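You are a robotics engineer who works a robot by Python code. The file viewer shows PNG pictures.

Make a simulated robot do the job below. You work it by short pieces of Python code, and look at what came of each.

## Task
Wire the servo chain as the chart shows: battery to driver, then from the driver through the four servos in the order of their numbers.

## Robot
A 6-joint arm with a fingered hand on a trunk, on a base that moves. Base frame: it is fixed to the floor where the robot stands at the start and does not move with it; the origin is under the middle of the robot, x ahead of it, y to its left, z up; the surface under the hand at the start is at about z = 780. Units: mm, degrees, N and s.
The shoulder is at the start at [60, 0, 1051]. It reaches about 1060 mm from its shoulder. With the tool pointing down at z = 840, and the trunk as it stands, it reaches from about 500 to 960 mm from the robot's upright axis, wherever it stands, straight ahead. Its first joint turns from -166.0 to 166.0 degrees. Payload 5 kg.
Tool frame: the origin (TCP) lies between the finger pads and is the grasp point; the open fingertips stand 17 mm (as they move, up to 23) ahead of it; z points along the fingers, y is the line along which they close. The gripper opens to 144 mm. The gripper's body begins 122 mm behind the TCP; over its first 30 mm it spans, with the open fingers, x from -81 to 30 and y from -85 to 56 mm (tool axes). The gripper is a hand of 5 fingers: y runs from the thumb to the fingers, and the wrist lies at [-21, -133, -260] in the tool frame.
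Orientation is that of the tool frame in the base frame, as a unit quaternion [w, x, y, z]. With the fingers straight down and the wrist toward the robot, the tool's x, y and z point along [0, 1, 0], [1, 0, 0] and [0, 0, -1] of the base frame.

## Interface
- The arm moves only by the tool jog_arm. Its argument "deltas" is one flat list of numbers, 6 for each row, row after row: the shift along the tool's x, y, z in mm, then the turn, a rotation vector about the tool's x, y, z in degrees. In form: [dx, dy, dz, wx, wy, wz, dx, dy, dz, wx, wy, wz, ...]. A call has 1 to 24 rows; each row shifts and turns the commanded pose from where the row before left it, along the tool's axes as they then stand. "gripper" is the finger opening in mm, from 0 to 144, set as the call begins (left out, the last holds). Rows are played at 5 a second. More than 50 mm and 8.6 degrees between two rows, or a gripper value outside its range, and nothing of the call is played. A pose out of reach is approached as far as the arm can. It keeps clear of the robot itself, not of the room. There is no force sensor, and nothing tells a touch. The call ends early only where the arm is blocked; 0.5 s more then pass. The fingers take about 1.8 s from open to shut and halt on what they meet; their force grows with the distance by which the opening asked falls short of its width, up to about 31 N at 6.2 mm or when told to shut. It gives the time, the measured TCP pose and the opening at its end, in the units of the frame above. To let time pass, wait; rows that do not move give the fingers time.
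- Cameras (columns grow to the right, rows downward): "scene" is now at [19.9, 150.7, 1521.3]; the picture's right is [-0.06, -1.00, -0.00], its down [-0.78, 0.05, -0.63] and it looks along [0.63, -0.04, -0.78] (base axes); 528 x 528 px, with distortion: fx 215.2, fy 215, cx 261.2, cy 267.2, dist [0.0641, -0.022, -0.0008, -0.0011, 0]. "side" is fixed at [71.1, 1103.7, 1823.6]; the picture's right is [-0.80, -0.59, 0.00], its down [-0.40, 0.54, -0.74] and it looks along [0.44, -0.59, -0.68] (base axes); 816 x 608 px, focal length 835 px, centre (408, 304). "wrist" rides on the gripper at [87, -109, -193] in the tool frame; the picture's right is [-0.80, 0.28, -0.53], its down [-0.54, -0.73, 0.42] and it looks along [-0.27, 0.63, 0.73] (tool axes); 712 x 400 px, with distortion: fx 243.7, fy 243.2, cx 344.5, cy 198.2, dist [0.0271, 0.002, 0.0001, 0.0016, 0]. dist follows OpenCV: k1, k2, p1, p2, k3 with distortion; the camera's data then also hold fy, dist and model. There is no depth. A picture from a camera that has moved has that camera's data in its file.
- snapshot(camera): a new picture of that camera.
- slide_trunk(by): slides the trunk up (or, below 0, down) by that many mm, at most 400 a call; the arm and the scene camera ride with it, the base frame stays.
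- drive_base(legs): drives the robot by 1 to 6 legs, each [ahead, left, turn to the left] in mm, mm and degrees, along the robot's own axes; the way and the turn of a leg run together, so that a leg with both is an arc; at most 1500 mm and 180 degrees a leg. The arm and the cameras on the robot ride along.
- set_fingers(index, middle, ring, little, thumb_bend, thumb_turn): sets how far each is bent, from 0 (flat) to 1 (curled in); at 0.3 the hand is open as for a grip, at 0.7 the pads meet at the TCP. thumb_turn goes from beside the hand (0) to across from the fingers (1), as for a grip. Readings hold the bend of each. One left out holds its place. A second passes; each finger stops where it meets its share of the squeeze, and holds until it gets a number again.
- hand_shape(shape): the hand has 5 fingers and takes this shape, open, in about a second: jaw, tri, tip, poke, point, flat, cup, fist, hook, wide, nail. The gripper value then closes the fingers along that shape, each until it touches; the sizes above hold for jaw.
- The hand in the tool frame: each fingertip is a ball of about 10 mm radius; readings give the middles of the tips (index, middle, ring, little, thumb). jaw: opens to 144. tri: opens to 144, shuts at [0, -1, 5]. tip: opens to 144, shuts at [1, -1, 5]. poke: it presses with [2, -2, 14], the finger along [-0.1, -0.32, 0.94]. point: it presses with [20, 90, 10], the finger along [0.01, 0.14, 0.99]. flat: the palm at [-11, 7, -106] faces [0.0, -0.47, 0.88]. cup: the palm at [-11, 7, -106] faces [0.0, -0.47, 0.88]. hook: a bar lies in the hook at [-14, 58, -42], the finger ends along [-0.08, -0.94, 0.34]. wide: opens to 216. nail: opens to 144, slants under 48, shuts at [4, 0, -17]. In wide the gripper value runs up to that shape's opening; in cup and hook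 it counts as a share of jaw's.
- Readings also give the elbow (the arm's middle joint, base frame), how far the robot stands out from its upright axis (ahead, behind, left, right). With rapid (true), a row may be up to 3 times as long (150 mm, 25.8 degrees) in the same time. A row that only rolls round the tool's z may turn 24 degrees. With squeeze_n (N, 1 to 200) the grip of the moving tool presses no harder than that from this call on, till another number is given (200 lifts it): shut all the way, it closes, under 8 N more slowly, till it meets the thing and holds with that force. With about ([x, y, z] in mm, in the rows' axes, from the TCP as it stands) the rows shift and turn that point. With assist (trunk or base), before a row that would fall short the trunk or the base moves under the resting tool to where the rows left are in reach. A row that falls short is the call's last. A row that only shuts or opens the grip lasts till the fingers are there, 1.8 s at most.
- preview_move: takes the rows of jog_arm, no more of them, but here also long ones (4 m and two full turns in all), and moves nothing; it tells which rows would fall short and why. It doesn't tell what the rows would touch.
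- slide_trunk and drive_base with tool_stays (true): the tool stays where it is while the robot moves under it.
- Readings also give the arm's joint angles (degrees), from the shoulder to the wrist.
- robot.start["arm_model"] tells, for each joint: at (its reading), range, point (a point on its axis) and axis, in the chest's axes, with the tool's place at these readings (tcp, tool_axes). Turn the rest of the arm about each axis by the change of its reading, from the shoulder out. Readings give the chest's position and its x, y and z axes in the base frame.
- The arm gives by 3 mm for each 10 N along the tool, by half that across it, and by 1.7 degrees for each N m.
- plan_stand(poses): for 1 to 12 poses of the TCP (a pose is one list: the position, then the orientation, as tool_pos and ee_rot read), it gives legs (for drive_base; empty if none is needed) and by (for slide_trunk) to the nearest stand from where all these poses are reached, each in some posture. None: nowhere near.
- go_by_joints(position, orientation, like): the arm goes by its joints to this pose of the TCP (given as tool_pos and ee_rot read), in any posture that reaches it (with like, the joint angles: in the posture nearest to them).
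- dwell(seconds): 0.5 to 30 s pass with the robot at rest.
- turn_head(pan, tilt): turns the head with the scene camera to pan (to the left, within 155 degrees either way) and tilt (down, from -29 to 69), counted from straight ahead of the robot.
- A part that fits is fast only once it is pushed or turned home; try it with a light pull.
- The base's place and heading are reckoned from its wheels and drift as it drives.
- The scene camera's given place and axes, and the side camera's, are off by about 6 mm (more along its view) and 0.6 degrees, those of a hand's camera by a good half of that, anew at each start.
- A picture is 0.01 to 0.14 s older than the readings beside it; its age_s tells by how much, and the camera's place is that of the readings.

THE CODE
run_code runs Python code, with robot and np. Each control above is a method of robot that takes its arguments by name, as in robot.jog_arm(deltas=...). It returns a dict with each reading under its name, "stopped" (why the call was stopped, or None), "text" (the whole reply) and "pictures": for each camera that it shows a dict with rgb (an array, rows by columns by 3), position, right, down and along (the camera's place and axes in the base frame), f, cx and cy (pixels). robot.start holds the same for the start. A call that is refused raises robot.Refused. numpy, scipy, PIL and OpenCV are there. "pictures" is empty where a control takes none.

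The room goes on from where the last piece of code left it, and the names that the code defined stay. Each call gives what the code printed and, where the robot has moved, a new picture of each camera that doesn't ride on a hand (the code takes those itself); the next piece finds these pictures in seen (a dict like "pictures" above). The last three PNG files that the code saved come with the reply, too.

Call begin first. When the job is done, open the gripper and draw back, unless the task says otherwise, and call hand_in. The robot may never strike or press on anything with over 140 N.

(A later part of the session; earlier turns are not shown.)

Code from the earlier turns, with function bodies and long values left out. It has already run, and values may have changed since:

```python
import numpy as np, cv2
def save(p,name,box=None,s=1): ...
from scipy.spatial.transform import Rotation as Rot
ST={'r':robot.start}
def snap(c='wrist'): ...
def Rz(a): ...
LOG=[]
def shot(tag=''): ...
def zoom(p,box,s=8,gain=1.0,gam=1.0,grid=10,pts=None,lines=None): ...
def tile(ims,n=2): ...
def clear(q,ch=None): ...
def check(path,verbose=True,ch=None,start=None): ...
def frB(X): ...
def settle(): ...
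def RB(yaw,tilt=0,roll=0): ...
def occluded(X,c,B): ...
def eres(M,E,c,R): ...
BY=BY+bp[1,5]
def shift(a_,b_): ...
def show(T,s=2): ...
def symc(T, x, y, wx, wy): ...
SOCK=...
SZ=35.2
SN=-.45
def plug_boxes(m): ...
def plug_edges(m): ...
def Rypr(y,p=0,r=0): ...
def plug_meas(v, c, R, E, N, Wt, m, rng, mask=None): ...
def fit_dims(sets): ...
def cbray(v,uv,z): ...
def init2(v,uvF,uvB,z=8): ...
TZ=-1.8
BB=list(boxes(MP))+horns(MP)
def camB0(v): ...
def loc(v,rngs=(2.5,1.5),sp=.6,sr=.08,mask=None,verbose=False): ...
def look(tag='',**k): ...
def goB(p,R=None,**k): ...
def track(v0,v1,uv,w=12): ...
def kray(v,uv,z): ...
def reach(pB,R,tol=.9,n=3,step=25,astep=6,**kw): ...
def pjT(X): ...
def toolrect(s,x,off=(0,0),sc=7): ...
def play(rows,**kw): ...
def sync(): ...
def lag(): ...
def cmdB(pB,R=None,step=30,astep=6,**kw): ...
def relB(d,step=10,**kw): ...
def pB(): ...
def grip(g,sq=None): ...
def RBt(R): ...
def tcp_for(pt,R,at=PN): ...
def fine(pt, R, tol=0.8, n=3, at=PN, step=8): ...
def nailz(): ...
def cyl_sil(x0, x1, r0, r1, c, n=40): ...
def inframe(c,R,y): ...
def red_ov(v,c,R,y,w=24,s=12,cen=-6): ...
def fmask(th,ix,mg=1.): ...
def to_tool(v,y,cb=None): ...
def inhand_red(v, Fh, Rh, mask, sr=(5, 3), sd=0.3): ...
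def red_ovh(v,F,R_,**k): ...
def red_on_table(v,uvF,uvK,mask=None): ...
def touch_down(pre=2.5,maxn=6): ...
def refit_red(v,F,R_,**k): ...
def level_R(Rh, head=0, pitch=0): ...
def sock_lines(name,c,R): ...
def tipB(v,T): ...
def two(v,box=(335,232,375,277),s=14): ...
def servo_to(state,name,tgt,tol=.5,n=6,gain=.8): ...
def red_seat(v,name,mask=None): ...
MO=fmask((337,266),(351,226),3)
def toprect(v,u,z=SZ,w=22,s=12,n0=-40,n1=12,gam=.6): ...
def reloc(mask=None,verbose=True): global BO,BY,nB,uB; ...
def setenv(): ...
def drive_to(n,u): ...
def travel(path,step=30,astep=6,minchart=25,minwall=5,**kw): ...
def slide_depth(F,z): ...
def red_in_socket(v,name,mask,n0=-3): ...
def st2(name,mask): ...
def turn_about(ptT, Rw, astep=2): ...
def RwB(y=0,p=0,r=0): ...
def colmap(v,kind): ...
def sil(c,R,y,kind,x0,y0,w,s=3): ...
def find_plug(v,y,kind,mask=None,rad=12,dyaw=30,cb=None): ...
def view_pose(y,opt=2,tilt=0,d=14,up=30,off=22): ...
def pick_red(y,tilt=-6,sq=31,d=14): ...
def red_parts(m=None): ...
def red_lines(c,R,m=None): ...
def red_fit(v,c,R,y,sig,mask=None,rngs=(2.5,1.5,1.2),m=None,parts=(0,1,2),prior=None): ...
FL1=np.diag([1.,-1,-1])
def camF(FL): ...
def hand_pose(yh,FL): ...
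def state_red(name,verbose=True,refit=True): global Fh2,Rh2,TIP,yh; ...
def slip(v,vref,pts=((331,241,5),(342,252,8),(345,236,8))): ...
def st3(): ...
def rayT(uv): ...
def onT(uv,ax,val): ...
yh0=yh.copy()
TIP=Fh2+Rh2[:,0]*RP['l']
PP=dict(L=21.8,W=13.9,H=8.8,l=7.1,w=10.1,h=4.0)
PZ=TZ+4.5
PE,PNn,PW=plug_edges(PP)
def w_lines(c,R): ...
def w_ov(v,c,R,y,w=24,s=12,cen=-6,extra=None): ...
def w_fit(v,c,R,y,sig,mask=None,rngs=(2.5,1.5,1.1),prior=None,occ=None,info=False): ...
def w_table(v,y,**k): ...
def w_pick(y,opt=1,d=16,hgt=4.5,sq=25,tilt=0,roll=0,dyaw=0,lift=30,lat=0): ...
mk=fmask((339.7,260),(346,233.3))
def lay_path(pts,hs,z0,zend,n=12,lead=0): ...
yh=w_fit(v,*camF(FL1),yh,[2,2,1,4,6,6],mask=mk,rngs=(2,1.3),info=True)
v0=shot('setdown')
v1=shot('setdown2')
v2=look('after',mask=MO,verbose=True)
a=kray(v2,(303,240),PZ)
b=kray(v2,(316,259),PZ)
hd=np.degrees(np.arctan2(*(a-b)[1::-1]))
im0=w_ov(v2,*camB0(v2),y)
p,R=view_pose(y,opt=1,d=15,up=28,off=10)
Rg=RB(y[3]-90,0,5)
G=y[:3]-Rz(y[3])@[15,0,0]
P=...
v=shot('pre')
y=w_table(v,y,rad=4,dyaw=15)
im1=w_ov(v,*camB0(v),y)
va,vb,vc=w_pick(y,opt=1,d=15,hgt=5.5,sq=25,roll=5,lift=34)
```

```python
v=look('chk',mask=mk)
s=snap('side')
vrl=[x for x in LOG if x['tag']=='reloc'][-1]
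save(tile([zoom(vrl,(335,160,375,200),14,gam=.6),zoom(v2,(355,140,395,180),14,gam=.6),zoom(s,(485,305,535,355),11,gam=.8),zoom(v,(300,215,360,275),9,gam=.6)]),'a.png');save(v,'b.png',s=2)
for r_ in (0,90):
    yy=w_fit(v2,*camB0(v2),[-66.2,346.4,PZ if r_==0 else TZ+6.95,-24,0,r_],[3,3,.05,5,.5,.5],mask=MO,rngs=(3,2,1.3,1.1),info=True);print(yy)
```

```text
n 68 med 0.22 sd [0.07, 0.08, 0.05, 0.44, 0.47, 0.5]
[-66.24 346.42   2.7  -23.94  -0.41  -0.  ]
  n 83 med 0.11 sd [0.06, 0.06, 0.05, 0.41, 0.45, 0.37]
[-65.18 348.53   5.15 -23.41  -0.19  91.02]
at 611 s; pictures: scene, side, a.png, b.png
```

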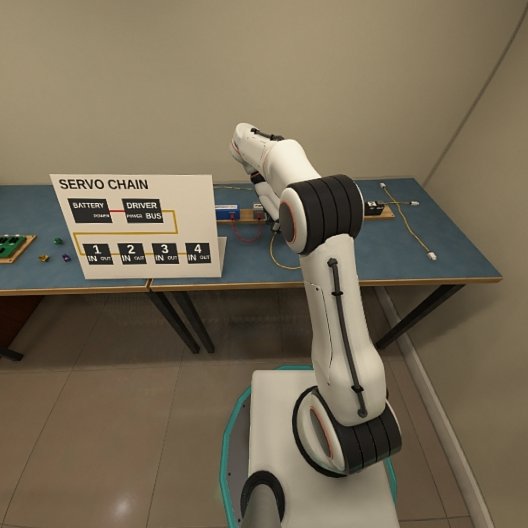

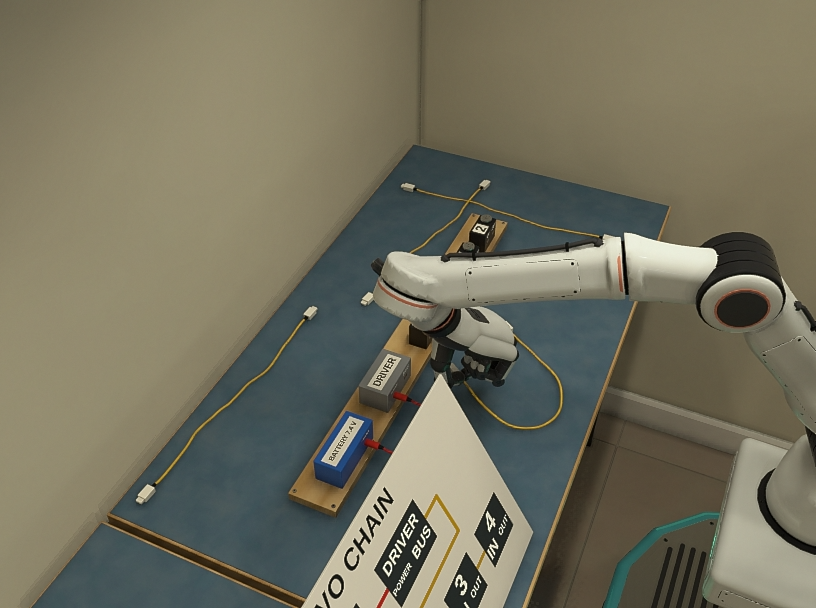

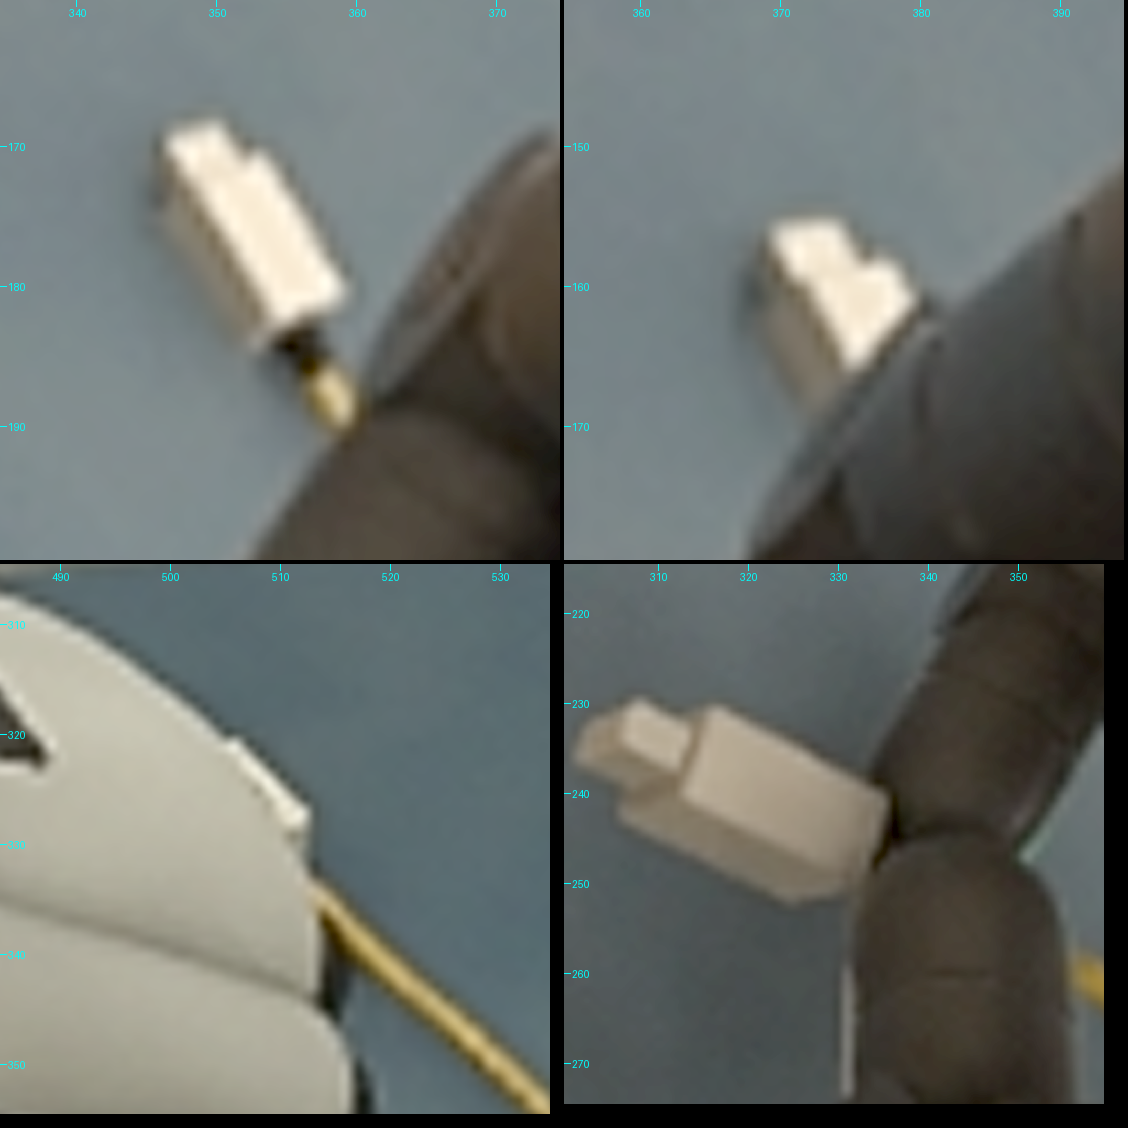

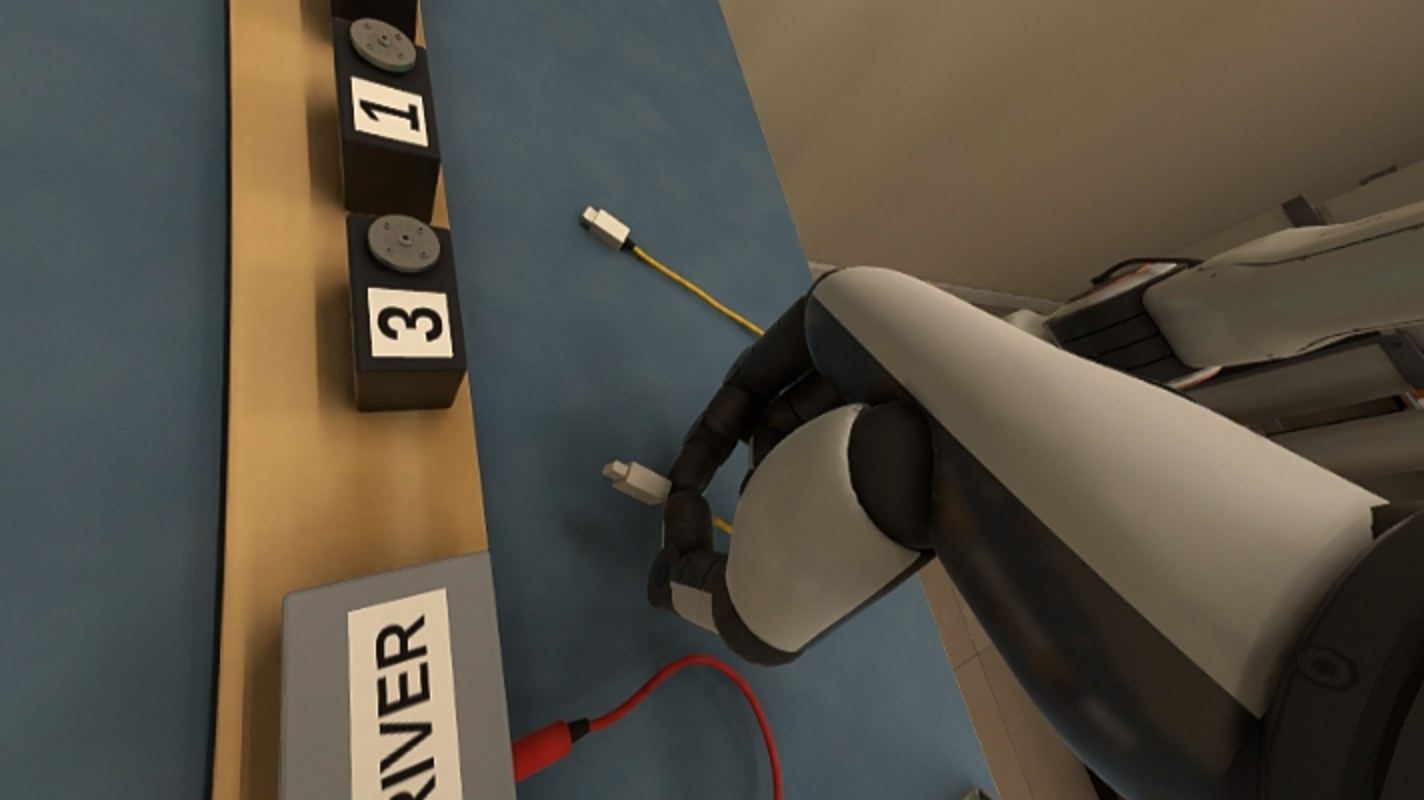

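```python
def fit_tab(v,y0,mask=None,rolls=(0,90),verbose=True):
    mask=MO if mask is None else mask;c,R=camB0(v);out=[]
    for r_ in rolls:
        z=PZ if r_==0 else TZ+6.95
        cen=np.array([y0[0],y0[1],y0[2]]);cen=c+(cen-c)*(z-c[2])/(cen[2]-c[2])
        best=None
        for dx,dy in((0,0),(2,0),(-2,0),(0,2),(0,-2)):
            yy=w_fit(v,c,R,[cen[0]+dx,cen[1]+dy,z,y0[3],0,r_],[4,4,.05,8,.5,.5],mask=mask,rngs=(3,2,1.3,1.1))
            M=plug_meas(v,*inframe(c,R,yy),PE,PNn,PW,PP,1.1,mask=mask)
            if M is None:continue
            e=abs(eres(M,PE,*inframe(c,R,yy)));sc=(e<.35).sum()
            if best is None or sc>best[0]:best=(sc,np.median(e),len(e),yy)
        out.append(best)
        if verbose and best:print(' roll',r_,'inl',best[0],'of',best[2],'med %.2f'%best[1],best[3])
    return max([o for o in out if o],key=lambda o:o[0])[3]
a=kray(v,(297,110),PZ);b=kray(v,(312,120),PZ);hd=np.degrees(np.arctan2(*(a-b)[1::-1]))
yQ=fit_tab(v,[a[0],a[1],PZ,hd],mask=mk)
ims=[w_ov(v,*camB0(v),yQ,w=18,s=12)]
mk2=fmask((345,246),(344,233))
for x in (vrl,v0,v1):
    res=[]
    for r_ in range(0,180,15):
        yy=w_fit(x,*camF(FL1),[33,-6,4,-28,0,r_],[5,5,1.5,10,10,15],mask=mk2,rngs=(4,3,2,1.3,1.1))
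        M=plug_meas(x,*inframe(*camF(FL1),yy),PE,PNn,PW,PP,1.1,mask=mk2)
        if M is None: continue
        e=abs(eres(M,PE,*inframe(*camF(FL1),yy)));res.append(((e<.35).sum(),yy))
    res.sort(key=lambda t:-t[0]);print(x['tag'],res[:3]);ims.append(w_ov(x,*camF(FL1),res[0][1],w=18,s=12))
save(tile(ims),'a.png')
```

```text
roll 0 inl 47 of 51 med 0.07 [-97.11 174.9    2.7  -33.77  -0.16  -0.08]
 roll 90 inl 29 of 47 med 0.11 [-95.64 177.21   5.15 -34.99   0.07  90.01]
reloc [(np.int64(56), array([ 31.97,  -7.19,   4.57, -18.09,   1.61,  76.55])), (np.int64(56), array([ 31.96,  -7.21,   4.54, -18.09,   1.61,  76.58])), (np.int64(56), array([ 31.95,  -7.23,   4.51, -18.09,   1.62,  76.61]))]
setdown [(np.int64(55), array([ 31.24,  -6.65,   3.16, -20.52,   3.74,  11.93])), (np.int64(55), array([ 31.24,  -6.64,   3.18, -20.54,   3.76,  12.01])), (np.int64(54), array([ 30.89,  -8.32,   3.43, -18.67,   1.74,  36.64]))]
setdown2 [(np.int64(77), array([ 31.86,  -7.17,   3.77, -21.44,   0.19,  16.77])), (np.int64(77), array([ 31.81,  -7.3 ,   3.57, -21.93,   0.98,  16.66])), (np.int64(75), array([ 32.13,  -7.15,   3.94, -18.74,  -3.82,  16.35]))]
at 611 s; pictures: a.png
```

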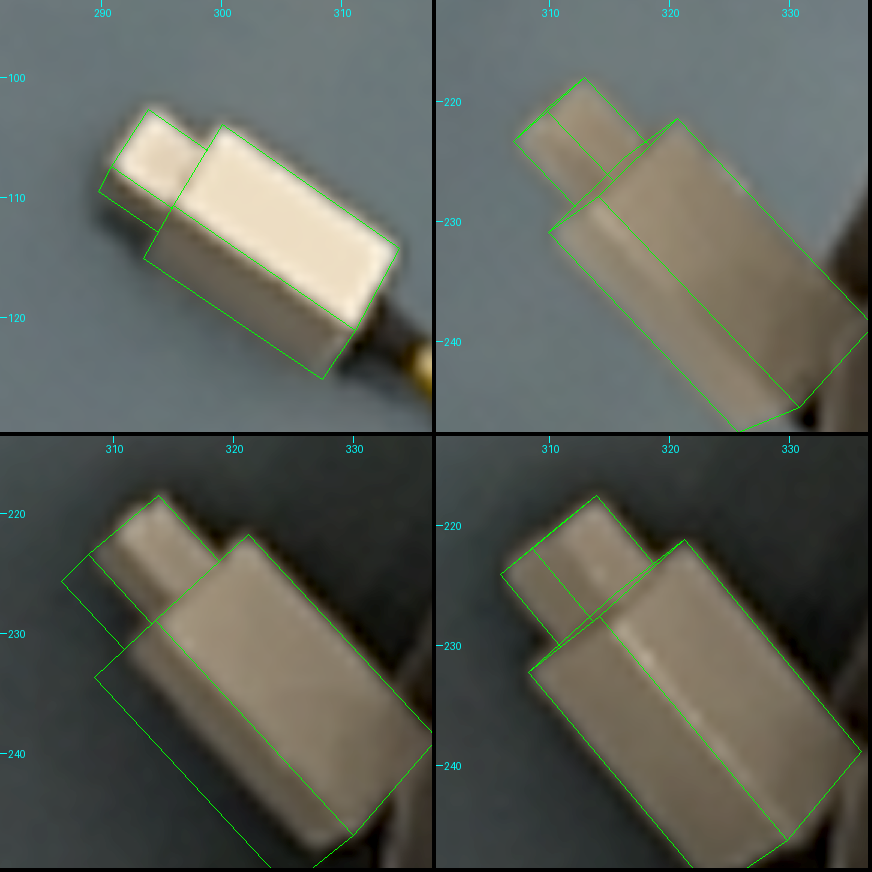

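```python
Rg=RB(-95)
travel([(tcp_for([-100,340,30],Rg),Rg),(tcp_for([-100,340,8],Rg),Rg)],step=6,astep=4,minchart=20)
print(nailz());grip(30);relB([0,0,18],step=5);settle()
v=shot('edge')
save(zoom(v,(270,200,370,300),8,gam=.6),'a.png')
```

```text
at [-105.43  339.31   -0.03] lag [-1.7  -0.52 -2.03] q [-21.2  25.7  88.8 -65.1 101.8  92.2]
[-101.67  339.5     5.95]
at 619 s; pictures: scene, side, a.png
```

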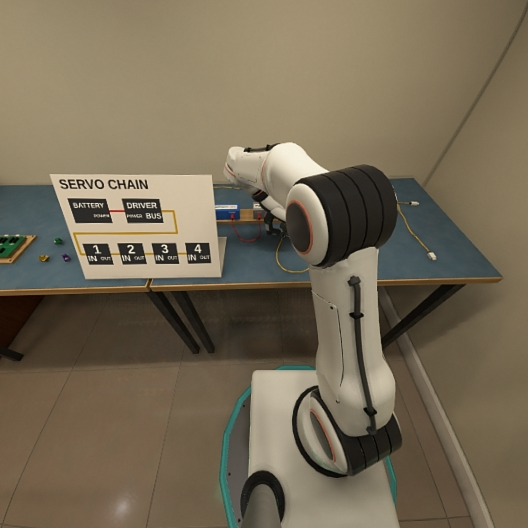

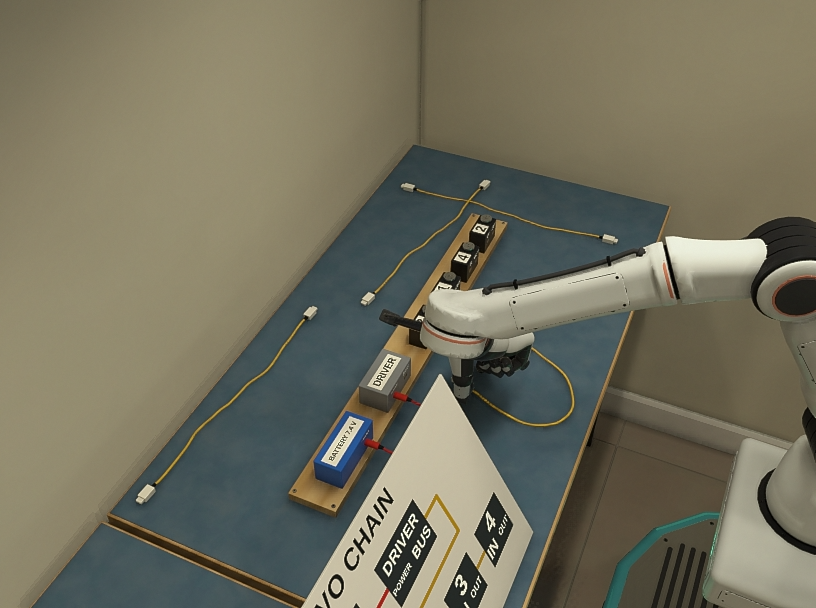

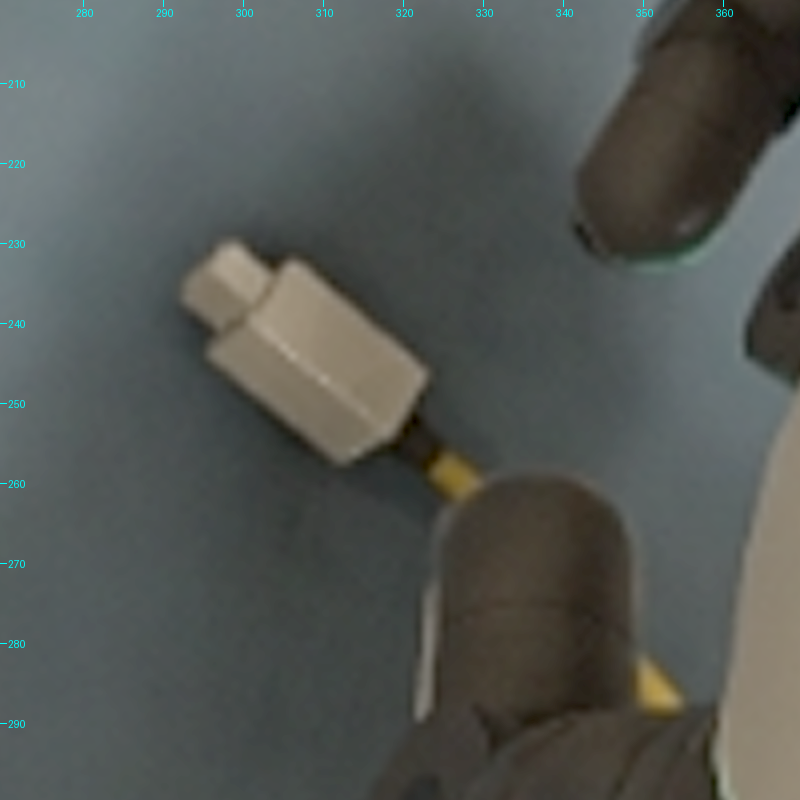

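```python
def seed(v,uvF,uvR,z=PZ):
    a=kray(v,uvF,z);b=kray(v,uvR,z);return [a[0],a[1],z,np.degrees(np.arctan2(*(a-b)[1::-1]))]
y=fit_tab(v,seed(v,(301,238),(317,252),5))
dv=Rz(y[3])@np.array([1.,0,0]);lv=Rz(y[3])@np.array([0,1.,0]);G=y[:3]-dv*12+lv*4;Rg=RB(y[3]-90)
travel([(tcp_for([G[0],G[1],24],Rg),Rg)],step=6,astep=4,minchart=15)
print(fine([G[0],G[1],11],Rg,tol=.8))
ims=[zoom(shot('tip'),(300,205,370,275),6,gam=.6)]
for k in range(3):
    relB(lv*(8 if k==0 else 5),step=3);settle();ims.append(zoom(shot('tip'),(300,205,370,275),6,gam=.6));print(nailz())
save(tile(ims),'a.png')
```

```text
roll 0 inl 42 of 66 med 0.30 [-70.71 336.94   2.7  -15.1    0.2   -0.07]
 roll 90 inl 79 of 94 med 0.17 [-69.87 337.44   5.15 -15.35   0.19  91.37]
at [-86.58 346.54  16.67] lag [-2.49  1.57 -1.33] q [-20.4  31.6  77.4 -68.  114.7  90.5]
[ 0.34 -0.3  -1.41]
[-78.32 350.45  10.89]
[-76.39 357.21   9.88]
[-74.83 361.87  11.28]
at 627 s; pictures: scene, side, a.png
```

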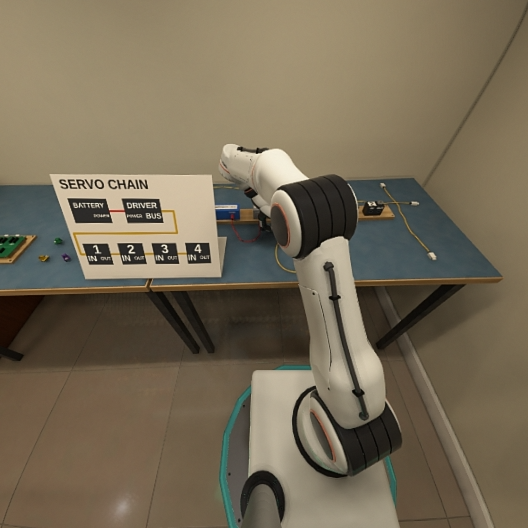

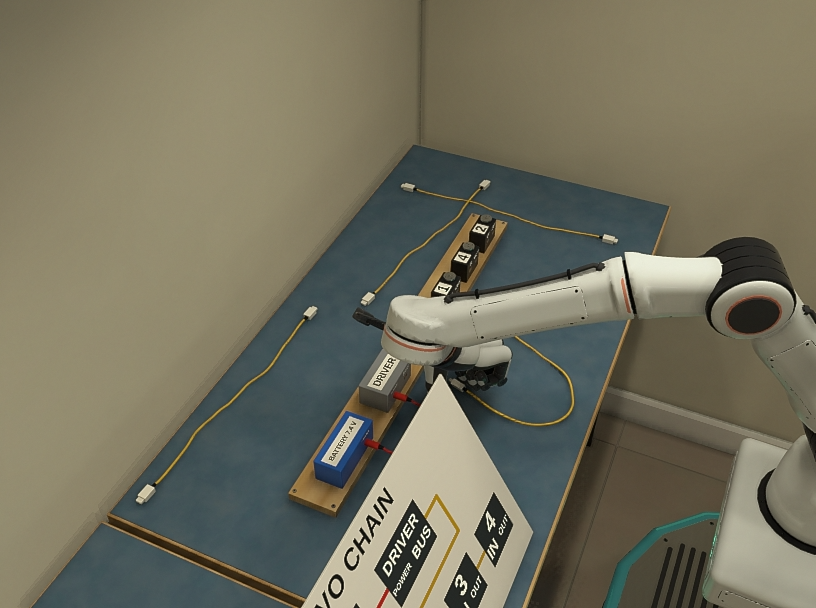

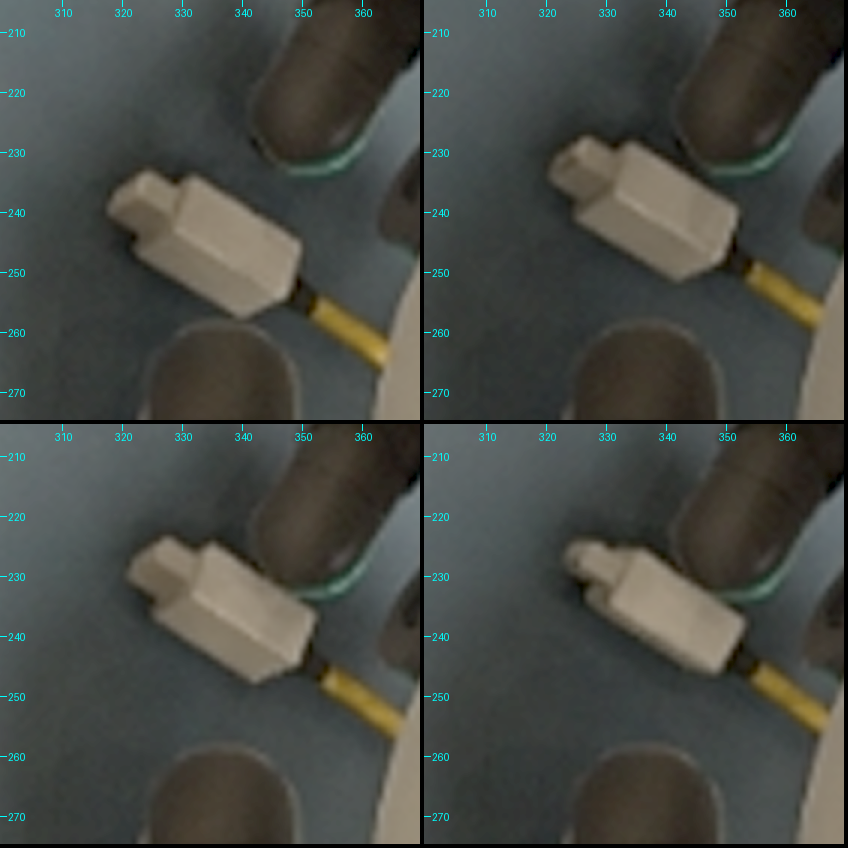

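```python
print(clear(np.array(ST['r']['joint angles'],float)))
ims=[]
for k in range(2):
    relB(lv*3.5+[0,0,-.5],step=3);settle();ims.append(zoom(shot('tip'),(300,205,370,275),6,gam=.6));print(nailz())
relB(-lv*3,step=3);relB(-lv*6-dv*8+[0,0,18],step=5);settle();v=shot('tipped');ims.append(zoom(v,(290,205,360,275),6,gam=.6))
print(clear(np.array(ST['r']['joint angles'],float)))
save(tile(ims,3),'a.png')
```

```text
{'chart': (26, 39), 'wallR': (607, 20), 'wallB': (229, 18)}
[-75.3  364.34   9.58]
[-74.44 369.06   7.98]
{'chart': (27, 40), 'wallR': (607, 20), 'wallB': (238, 18)}
at 633 s; pictures: scene, side, a.png
```

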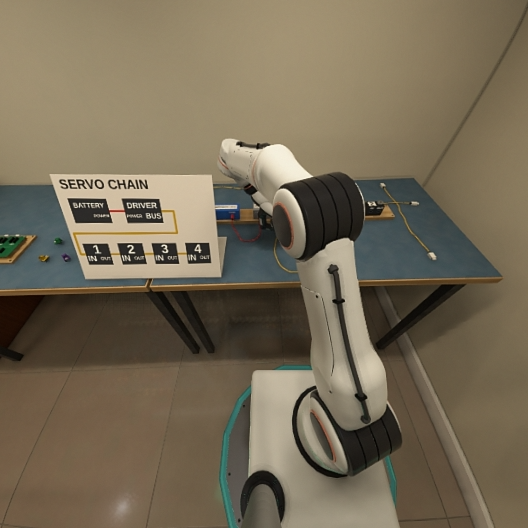

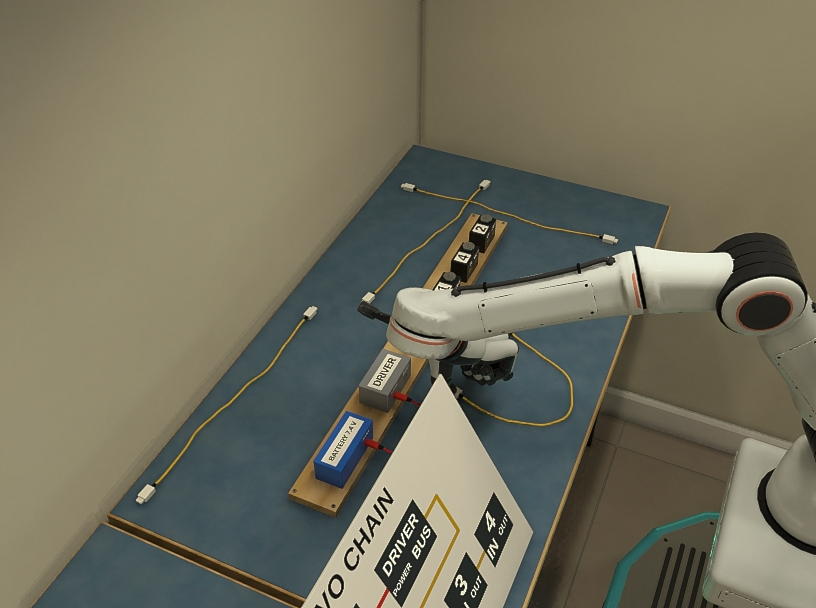

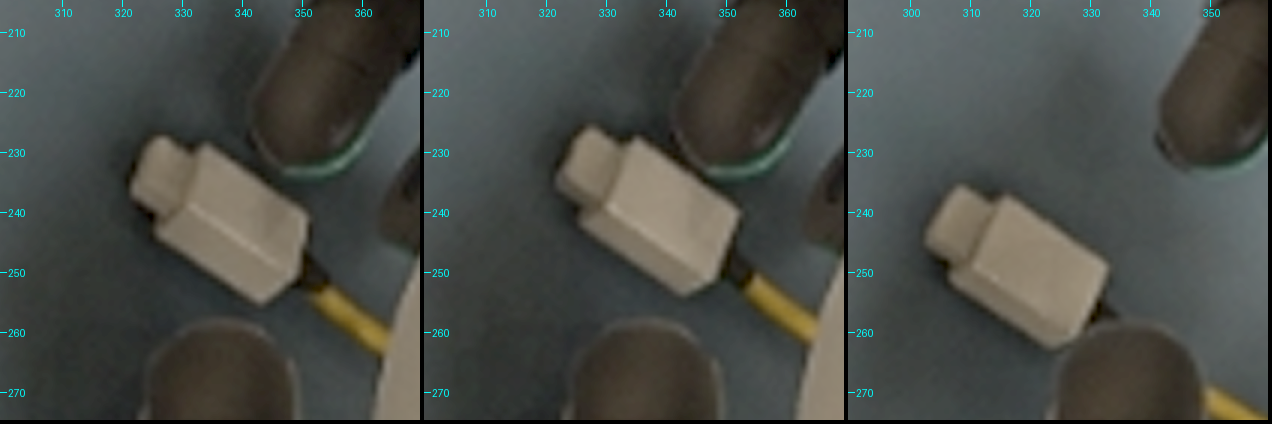

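```python
y=fit_tab(v,seed(v,(311,244),(328,256),3));print(y)
im0=w_ov(v,*camB0(v),y)
def w_place(y,d=15,nz=5.5,roll=0,tilt=0,dyaw=0,lat=0,opt=1):
    dv=Rz(y[3])@np.array([1.,0,0]);G=y[:3]-dv*d+Rz(y[3])@np.array([0,lat,0]);Rg=RB(y[3]+(90 if opt==2 else -90)+dyaw,tilt,roll)
    travel([(tcp_for([G[0],G[1],20],Rg),Rg)],step=8,astep=4,minchart=15)
    e=fine([G[0],G[1],nz+2],Rg,tol=.8,n=2);e=fine([G[0],G[1],nz],Rg,tol=.6,n=3)
    va=shot('pick a');ya=w_fit(va,*camB0(va),y,[2,2,.05,5,.5,.5],mask=MO,rngs=(2,1.3,1.1),info=True)
    F,Rp=to_tool(va,ya);print('nail',nailz(),'plug',ya,'in tool',FL1.T@F,'axis',FL1.T@Rp[:,0])
    return va,ya
grip(26)
va,ya=w_place(y,d=14.5,nz=5.5,roll=5)
save(tile([im0,w_ov(va,*camB0(va),ya)]),'a.png')
```

```text
roll 0 inl 74 of 85 med 0.10 [-67.01 354.81   2.7  -18.93   0.    -0.17]
 roll 90 inl 30 of 44 med 0.16 [-65.7  357.17   5.15 -18.58   0.24  89.95]
[-67.01 354.81   2.7  -18.93   0.    -0.17]
at [-87.17 360.31  13.57] lag [-2.95 -0.43 -0.41] q [-19.6  31.   77.1 -62.1 112.9  93.8]
  n 82 med 0.08 sd [0.07, 0.06, 0.05, 0.39, 0.44, 0.47]
nail [-81.11 359.64   5.3 ] plug [-67.38 355.16   2.7  -18.79  -0.1   -0.1 ] in tool [18.13  0.1   3.38] axis [ 1.  0. -0.]
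at 640 s; pictures: scene, side, a.png
```

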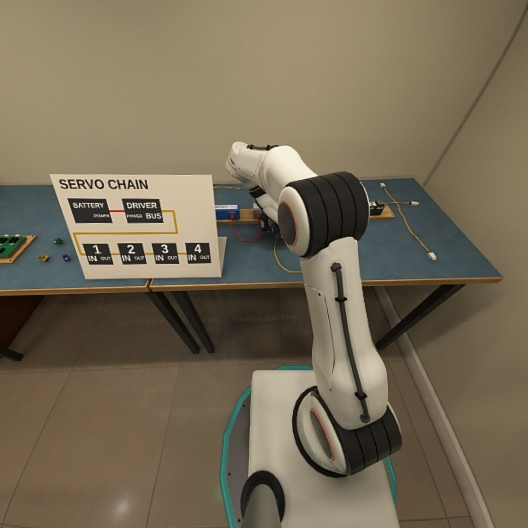

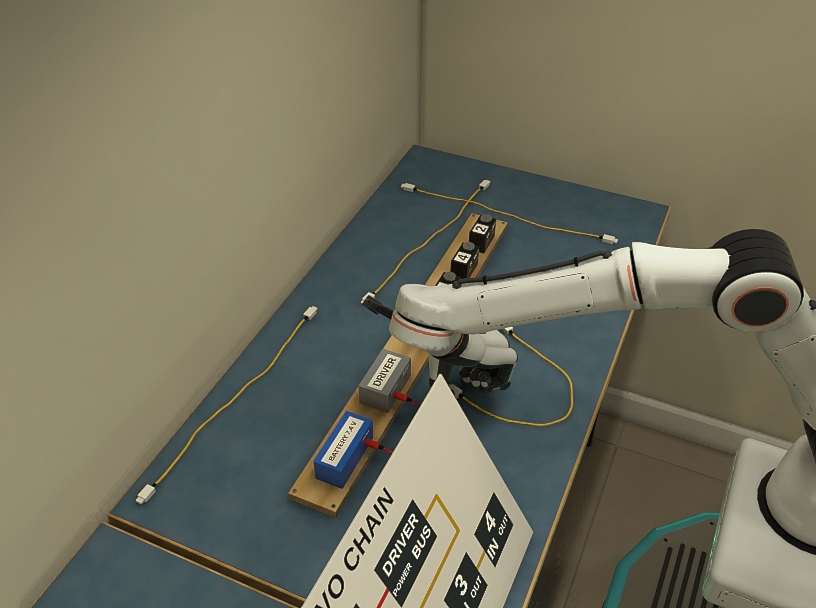

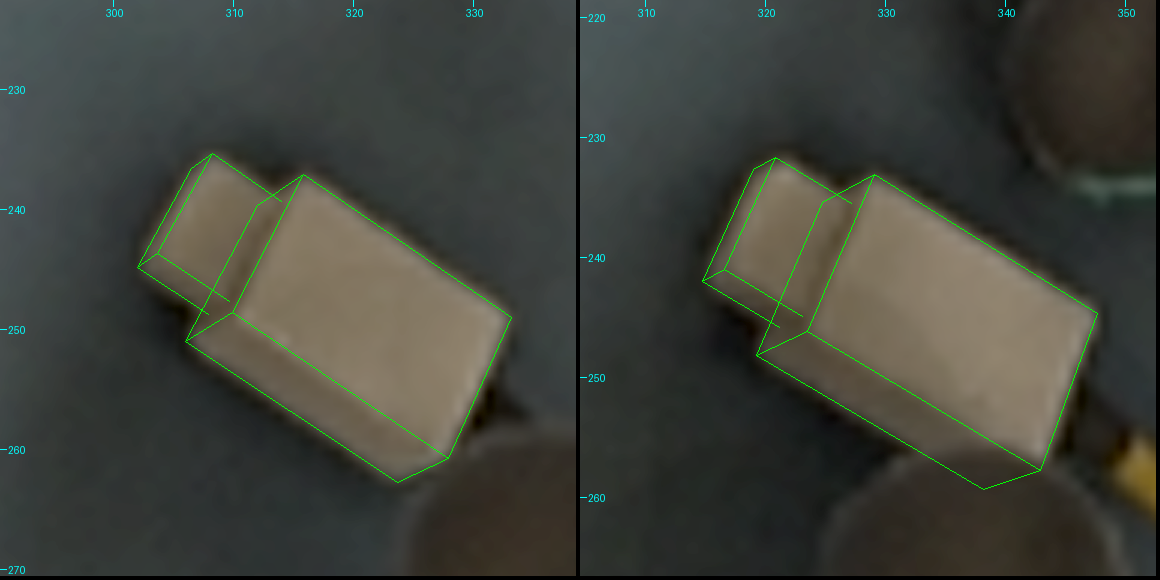

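```python
def w_close(va,ya,sq=25,lift=34):
    global yh,yh0
    print('gap',grip(0,sq),ST['r']['fingertips'][0],ST['r']['fingertips'][4],nailz());vb=shot('pick b')
    F,Rp=to_tool(va,ya);y0=np.r_[FL1.T@F,Rot.from_matrix(FL1.T@Rp).as_euler('ZYX',degrees=True)]
    yb=w_fit(vb,*camF(FL1),y0,[3,3,.5,6,4,4],mask=mk,rngs=(3,2,1.3),info=True);print('open',y0,'shut',yb)
    relB([0,0,lift],step=6);settle();vc=shot('pick c')
    yh=w_fit(vc,*camF(FL1),yb,[2,2,.6,5,5,4],mask=mk,rngs=(2,1.3,1.1),info=True);yh0=yh.copy();print('gap',ST['r']['finger_gap'],'lifted',yh)
    return vb,vc,yb
vb,vc,yb=w_close(va,ya)
save(tile([w_ov(vb,*camF(FL1),yb),w_ov(vc,*camF(FL1),yh),zoom(vb,(305,215,365,275),9.6,gam=.6),zoom(vc,(305,215,365,275),9.6,gam=.6)]),'a.png')
```

```text
gap 4.0 [5.0, 12.2, -15.0] [1.4, -17.3, -16.8] [-80.06 360.64   6.5 ]
  n 46 med 0.50 sd [0.2, 0.31, 0.48, 1.26, 1.36, 2.99]
open [18.13  0.1   3.38  0.06  0.05 -5.  ] shut [15.73  3.13  3.11  4.11  0.75 -7.25]
  n 60 med 0.11 sd [0.19, 0.3, 0.53, 0.88, 1.44, 2.16]
gap 1.8 lifted [17.43  1.74  2.77 -1.25 -0.37 -2.3 ]
at 644 s; pictures: scene, side, a.png
```

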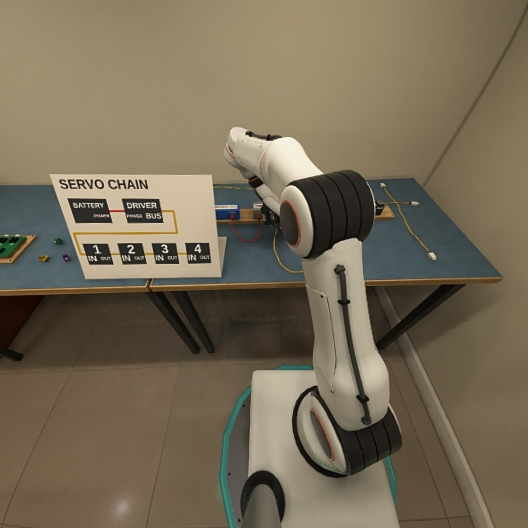

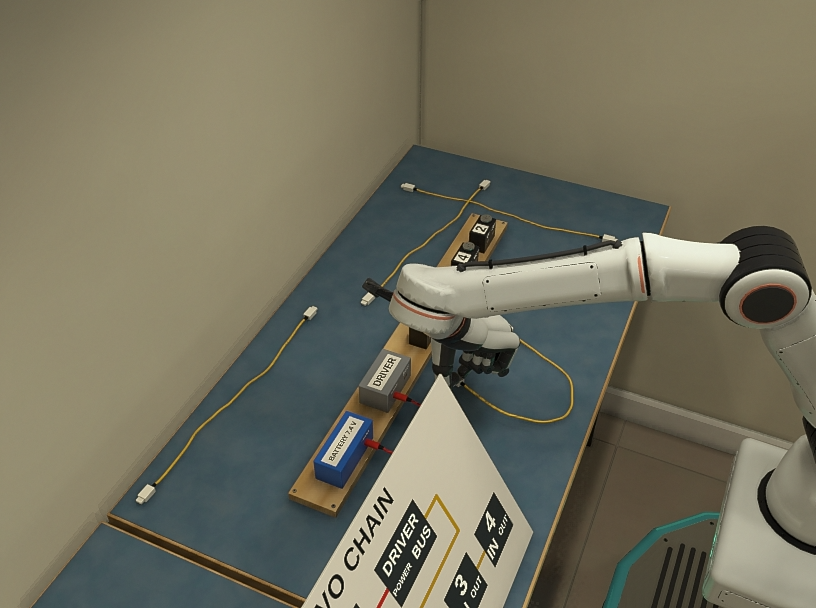

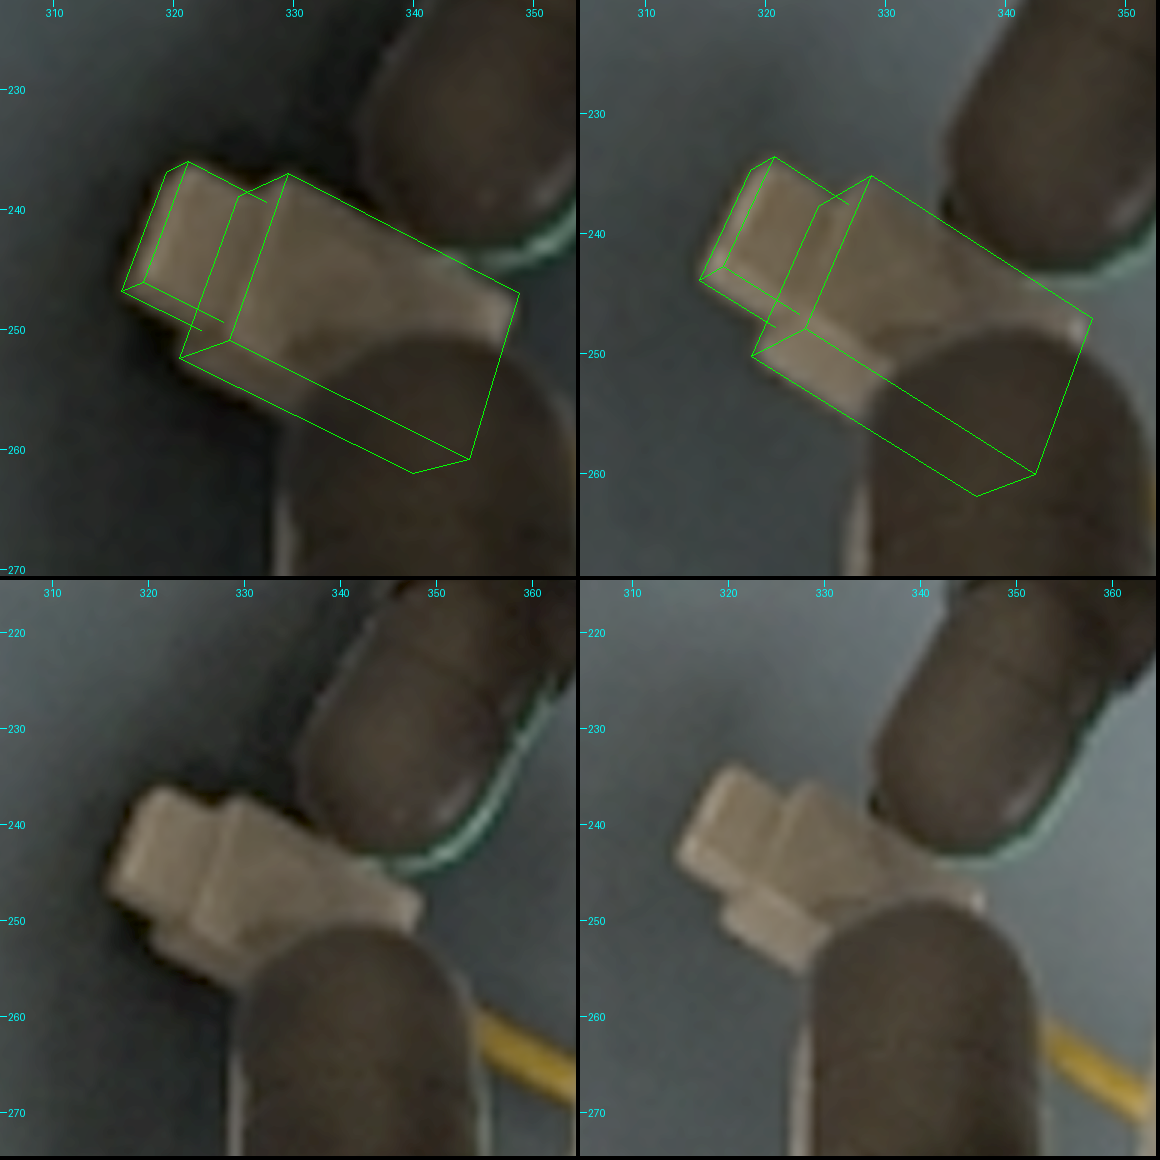

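```python
yt=w_fit(vb,*camB0(vb),ya,[3,3,.05,6,.5,.5],mask=mk,rngs=(3,2,1.3,1.1),info=True);F,Rp=to_tool(vb,yt);print('shut on table',yt,FL1.T@F)
def insR(yh,head=0,pitch=0,roll=0):
    Fh,Rh=hand_pose(np.array(yh),FL1);return Rz(BY)@Rypr(head,pitch,roll)@Rh.T
def state_w(name,verbose=True,refit=True,sig=(1.5,1.5,.5,3,3,2)):
    global yh,TIP,Rh1,Fh1
    v=look(name,mask=mk);pt,Rt=v['tb']
    if refit:
        occ=lambda X:occluded((X@FL1.T)@Rt.T+pt,v['cb'][0],BB)
        yh=w_fit(v,*camF(FL1),yh,sig,mask=mk,rngs=(1.6,1.2),prior=yh0,occ=occ)
    Fh1,Rh1=hand_pose(yh,FL1);TIP=Fh1+Rh1[:,0]*PP['l'];e=tipB(v,TIP)-[SN,SOCK[name],SZ];ang=Rot.from_matrix(Rt@Rh1).as_euler('ZYX',degrees=True)
    v['ov']=sock_lines(name,*v['cb'])+w_lines(*inframe(*camF(FL1),yh));v['yh']=yh.copy();v['e']=e;v['ang']=ang
    if verbose:print(v['id'],'tip',np.round(e,2).tolist(),'ypr',np.round(ang,1).tolist(),'yh',np.round(yh,1).tolist(),'lag',np.round(lag(),1).tolist(),'gap',ST['r']['finger_gap'])
    return v,e
def goto_sock(name,back=16,dz=0,roll=0,**k):
    R=insR(yh,0,0,roll);Fh,Rh=hand_pose(yh,FL1);T=Fh+Rh[:,0]*PP['l']
    travel([(tcp_for([SN-back-15,SOCK[name],SZ+12+dz],R,T),R),(tcp_for([SN-back,SOCK[name],SZ+dz],R,T),R)],step=8,astep=3,minchart=18)
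goto_sock('BUS',16,dz=3)
v,e=state_w('BUS')
save(two(v,(290,215,360,275),10),'a.png');save(v,'b.png',s=2)
```

```text
n 67 med 0.25 sd [0.09, 0.06, 0.05, 0.44, 0.47, 0.48]
shut on table [-69.01 358.27   2.71 -15.59  -0.05  -0.04] [15.23  2.49  1.75]
at [-42.35 385.88  31.57] lag [-1.4   0.5  -3.89] q [-22.5  33.4  71.6 -66.8 107.6  80.2]
191 tip [-17.03, -1.28, -2.27] ypr [-2.0, 2.5, 0.6] yh [17.9, 1.6, 2.6, -3.1, 2.0, -1.6] lag [-1.5, 0.5, -3.9] gap 2.7
at 647 s; pictures: scene, side, a.png, b.png
```

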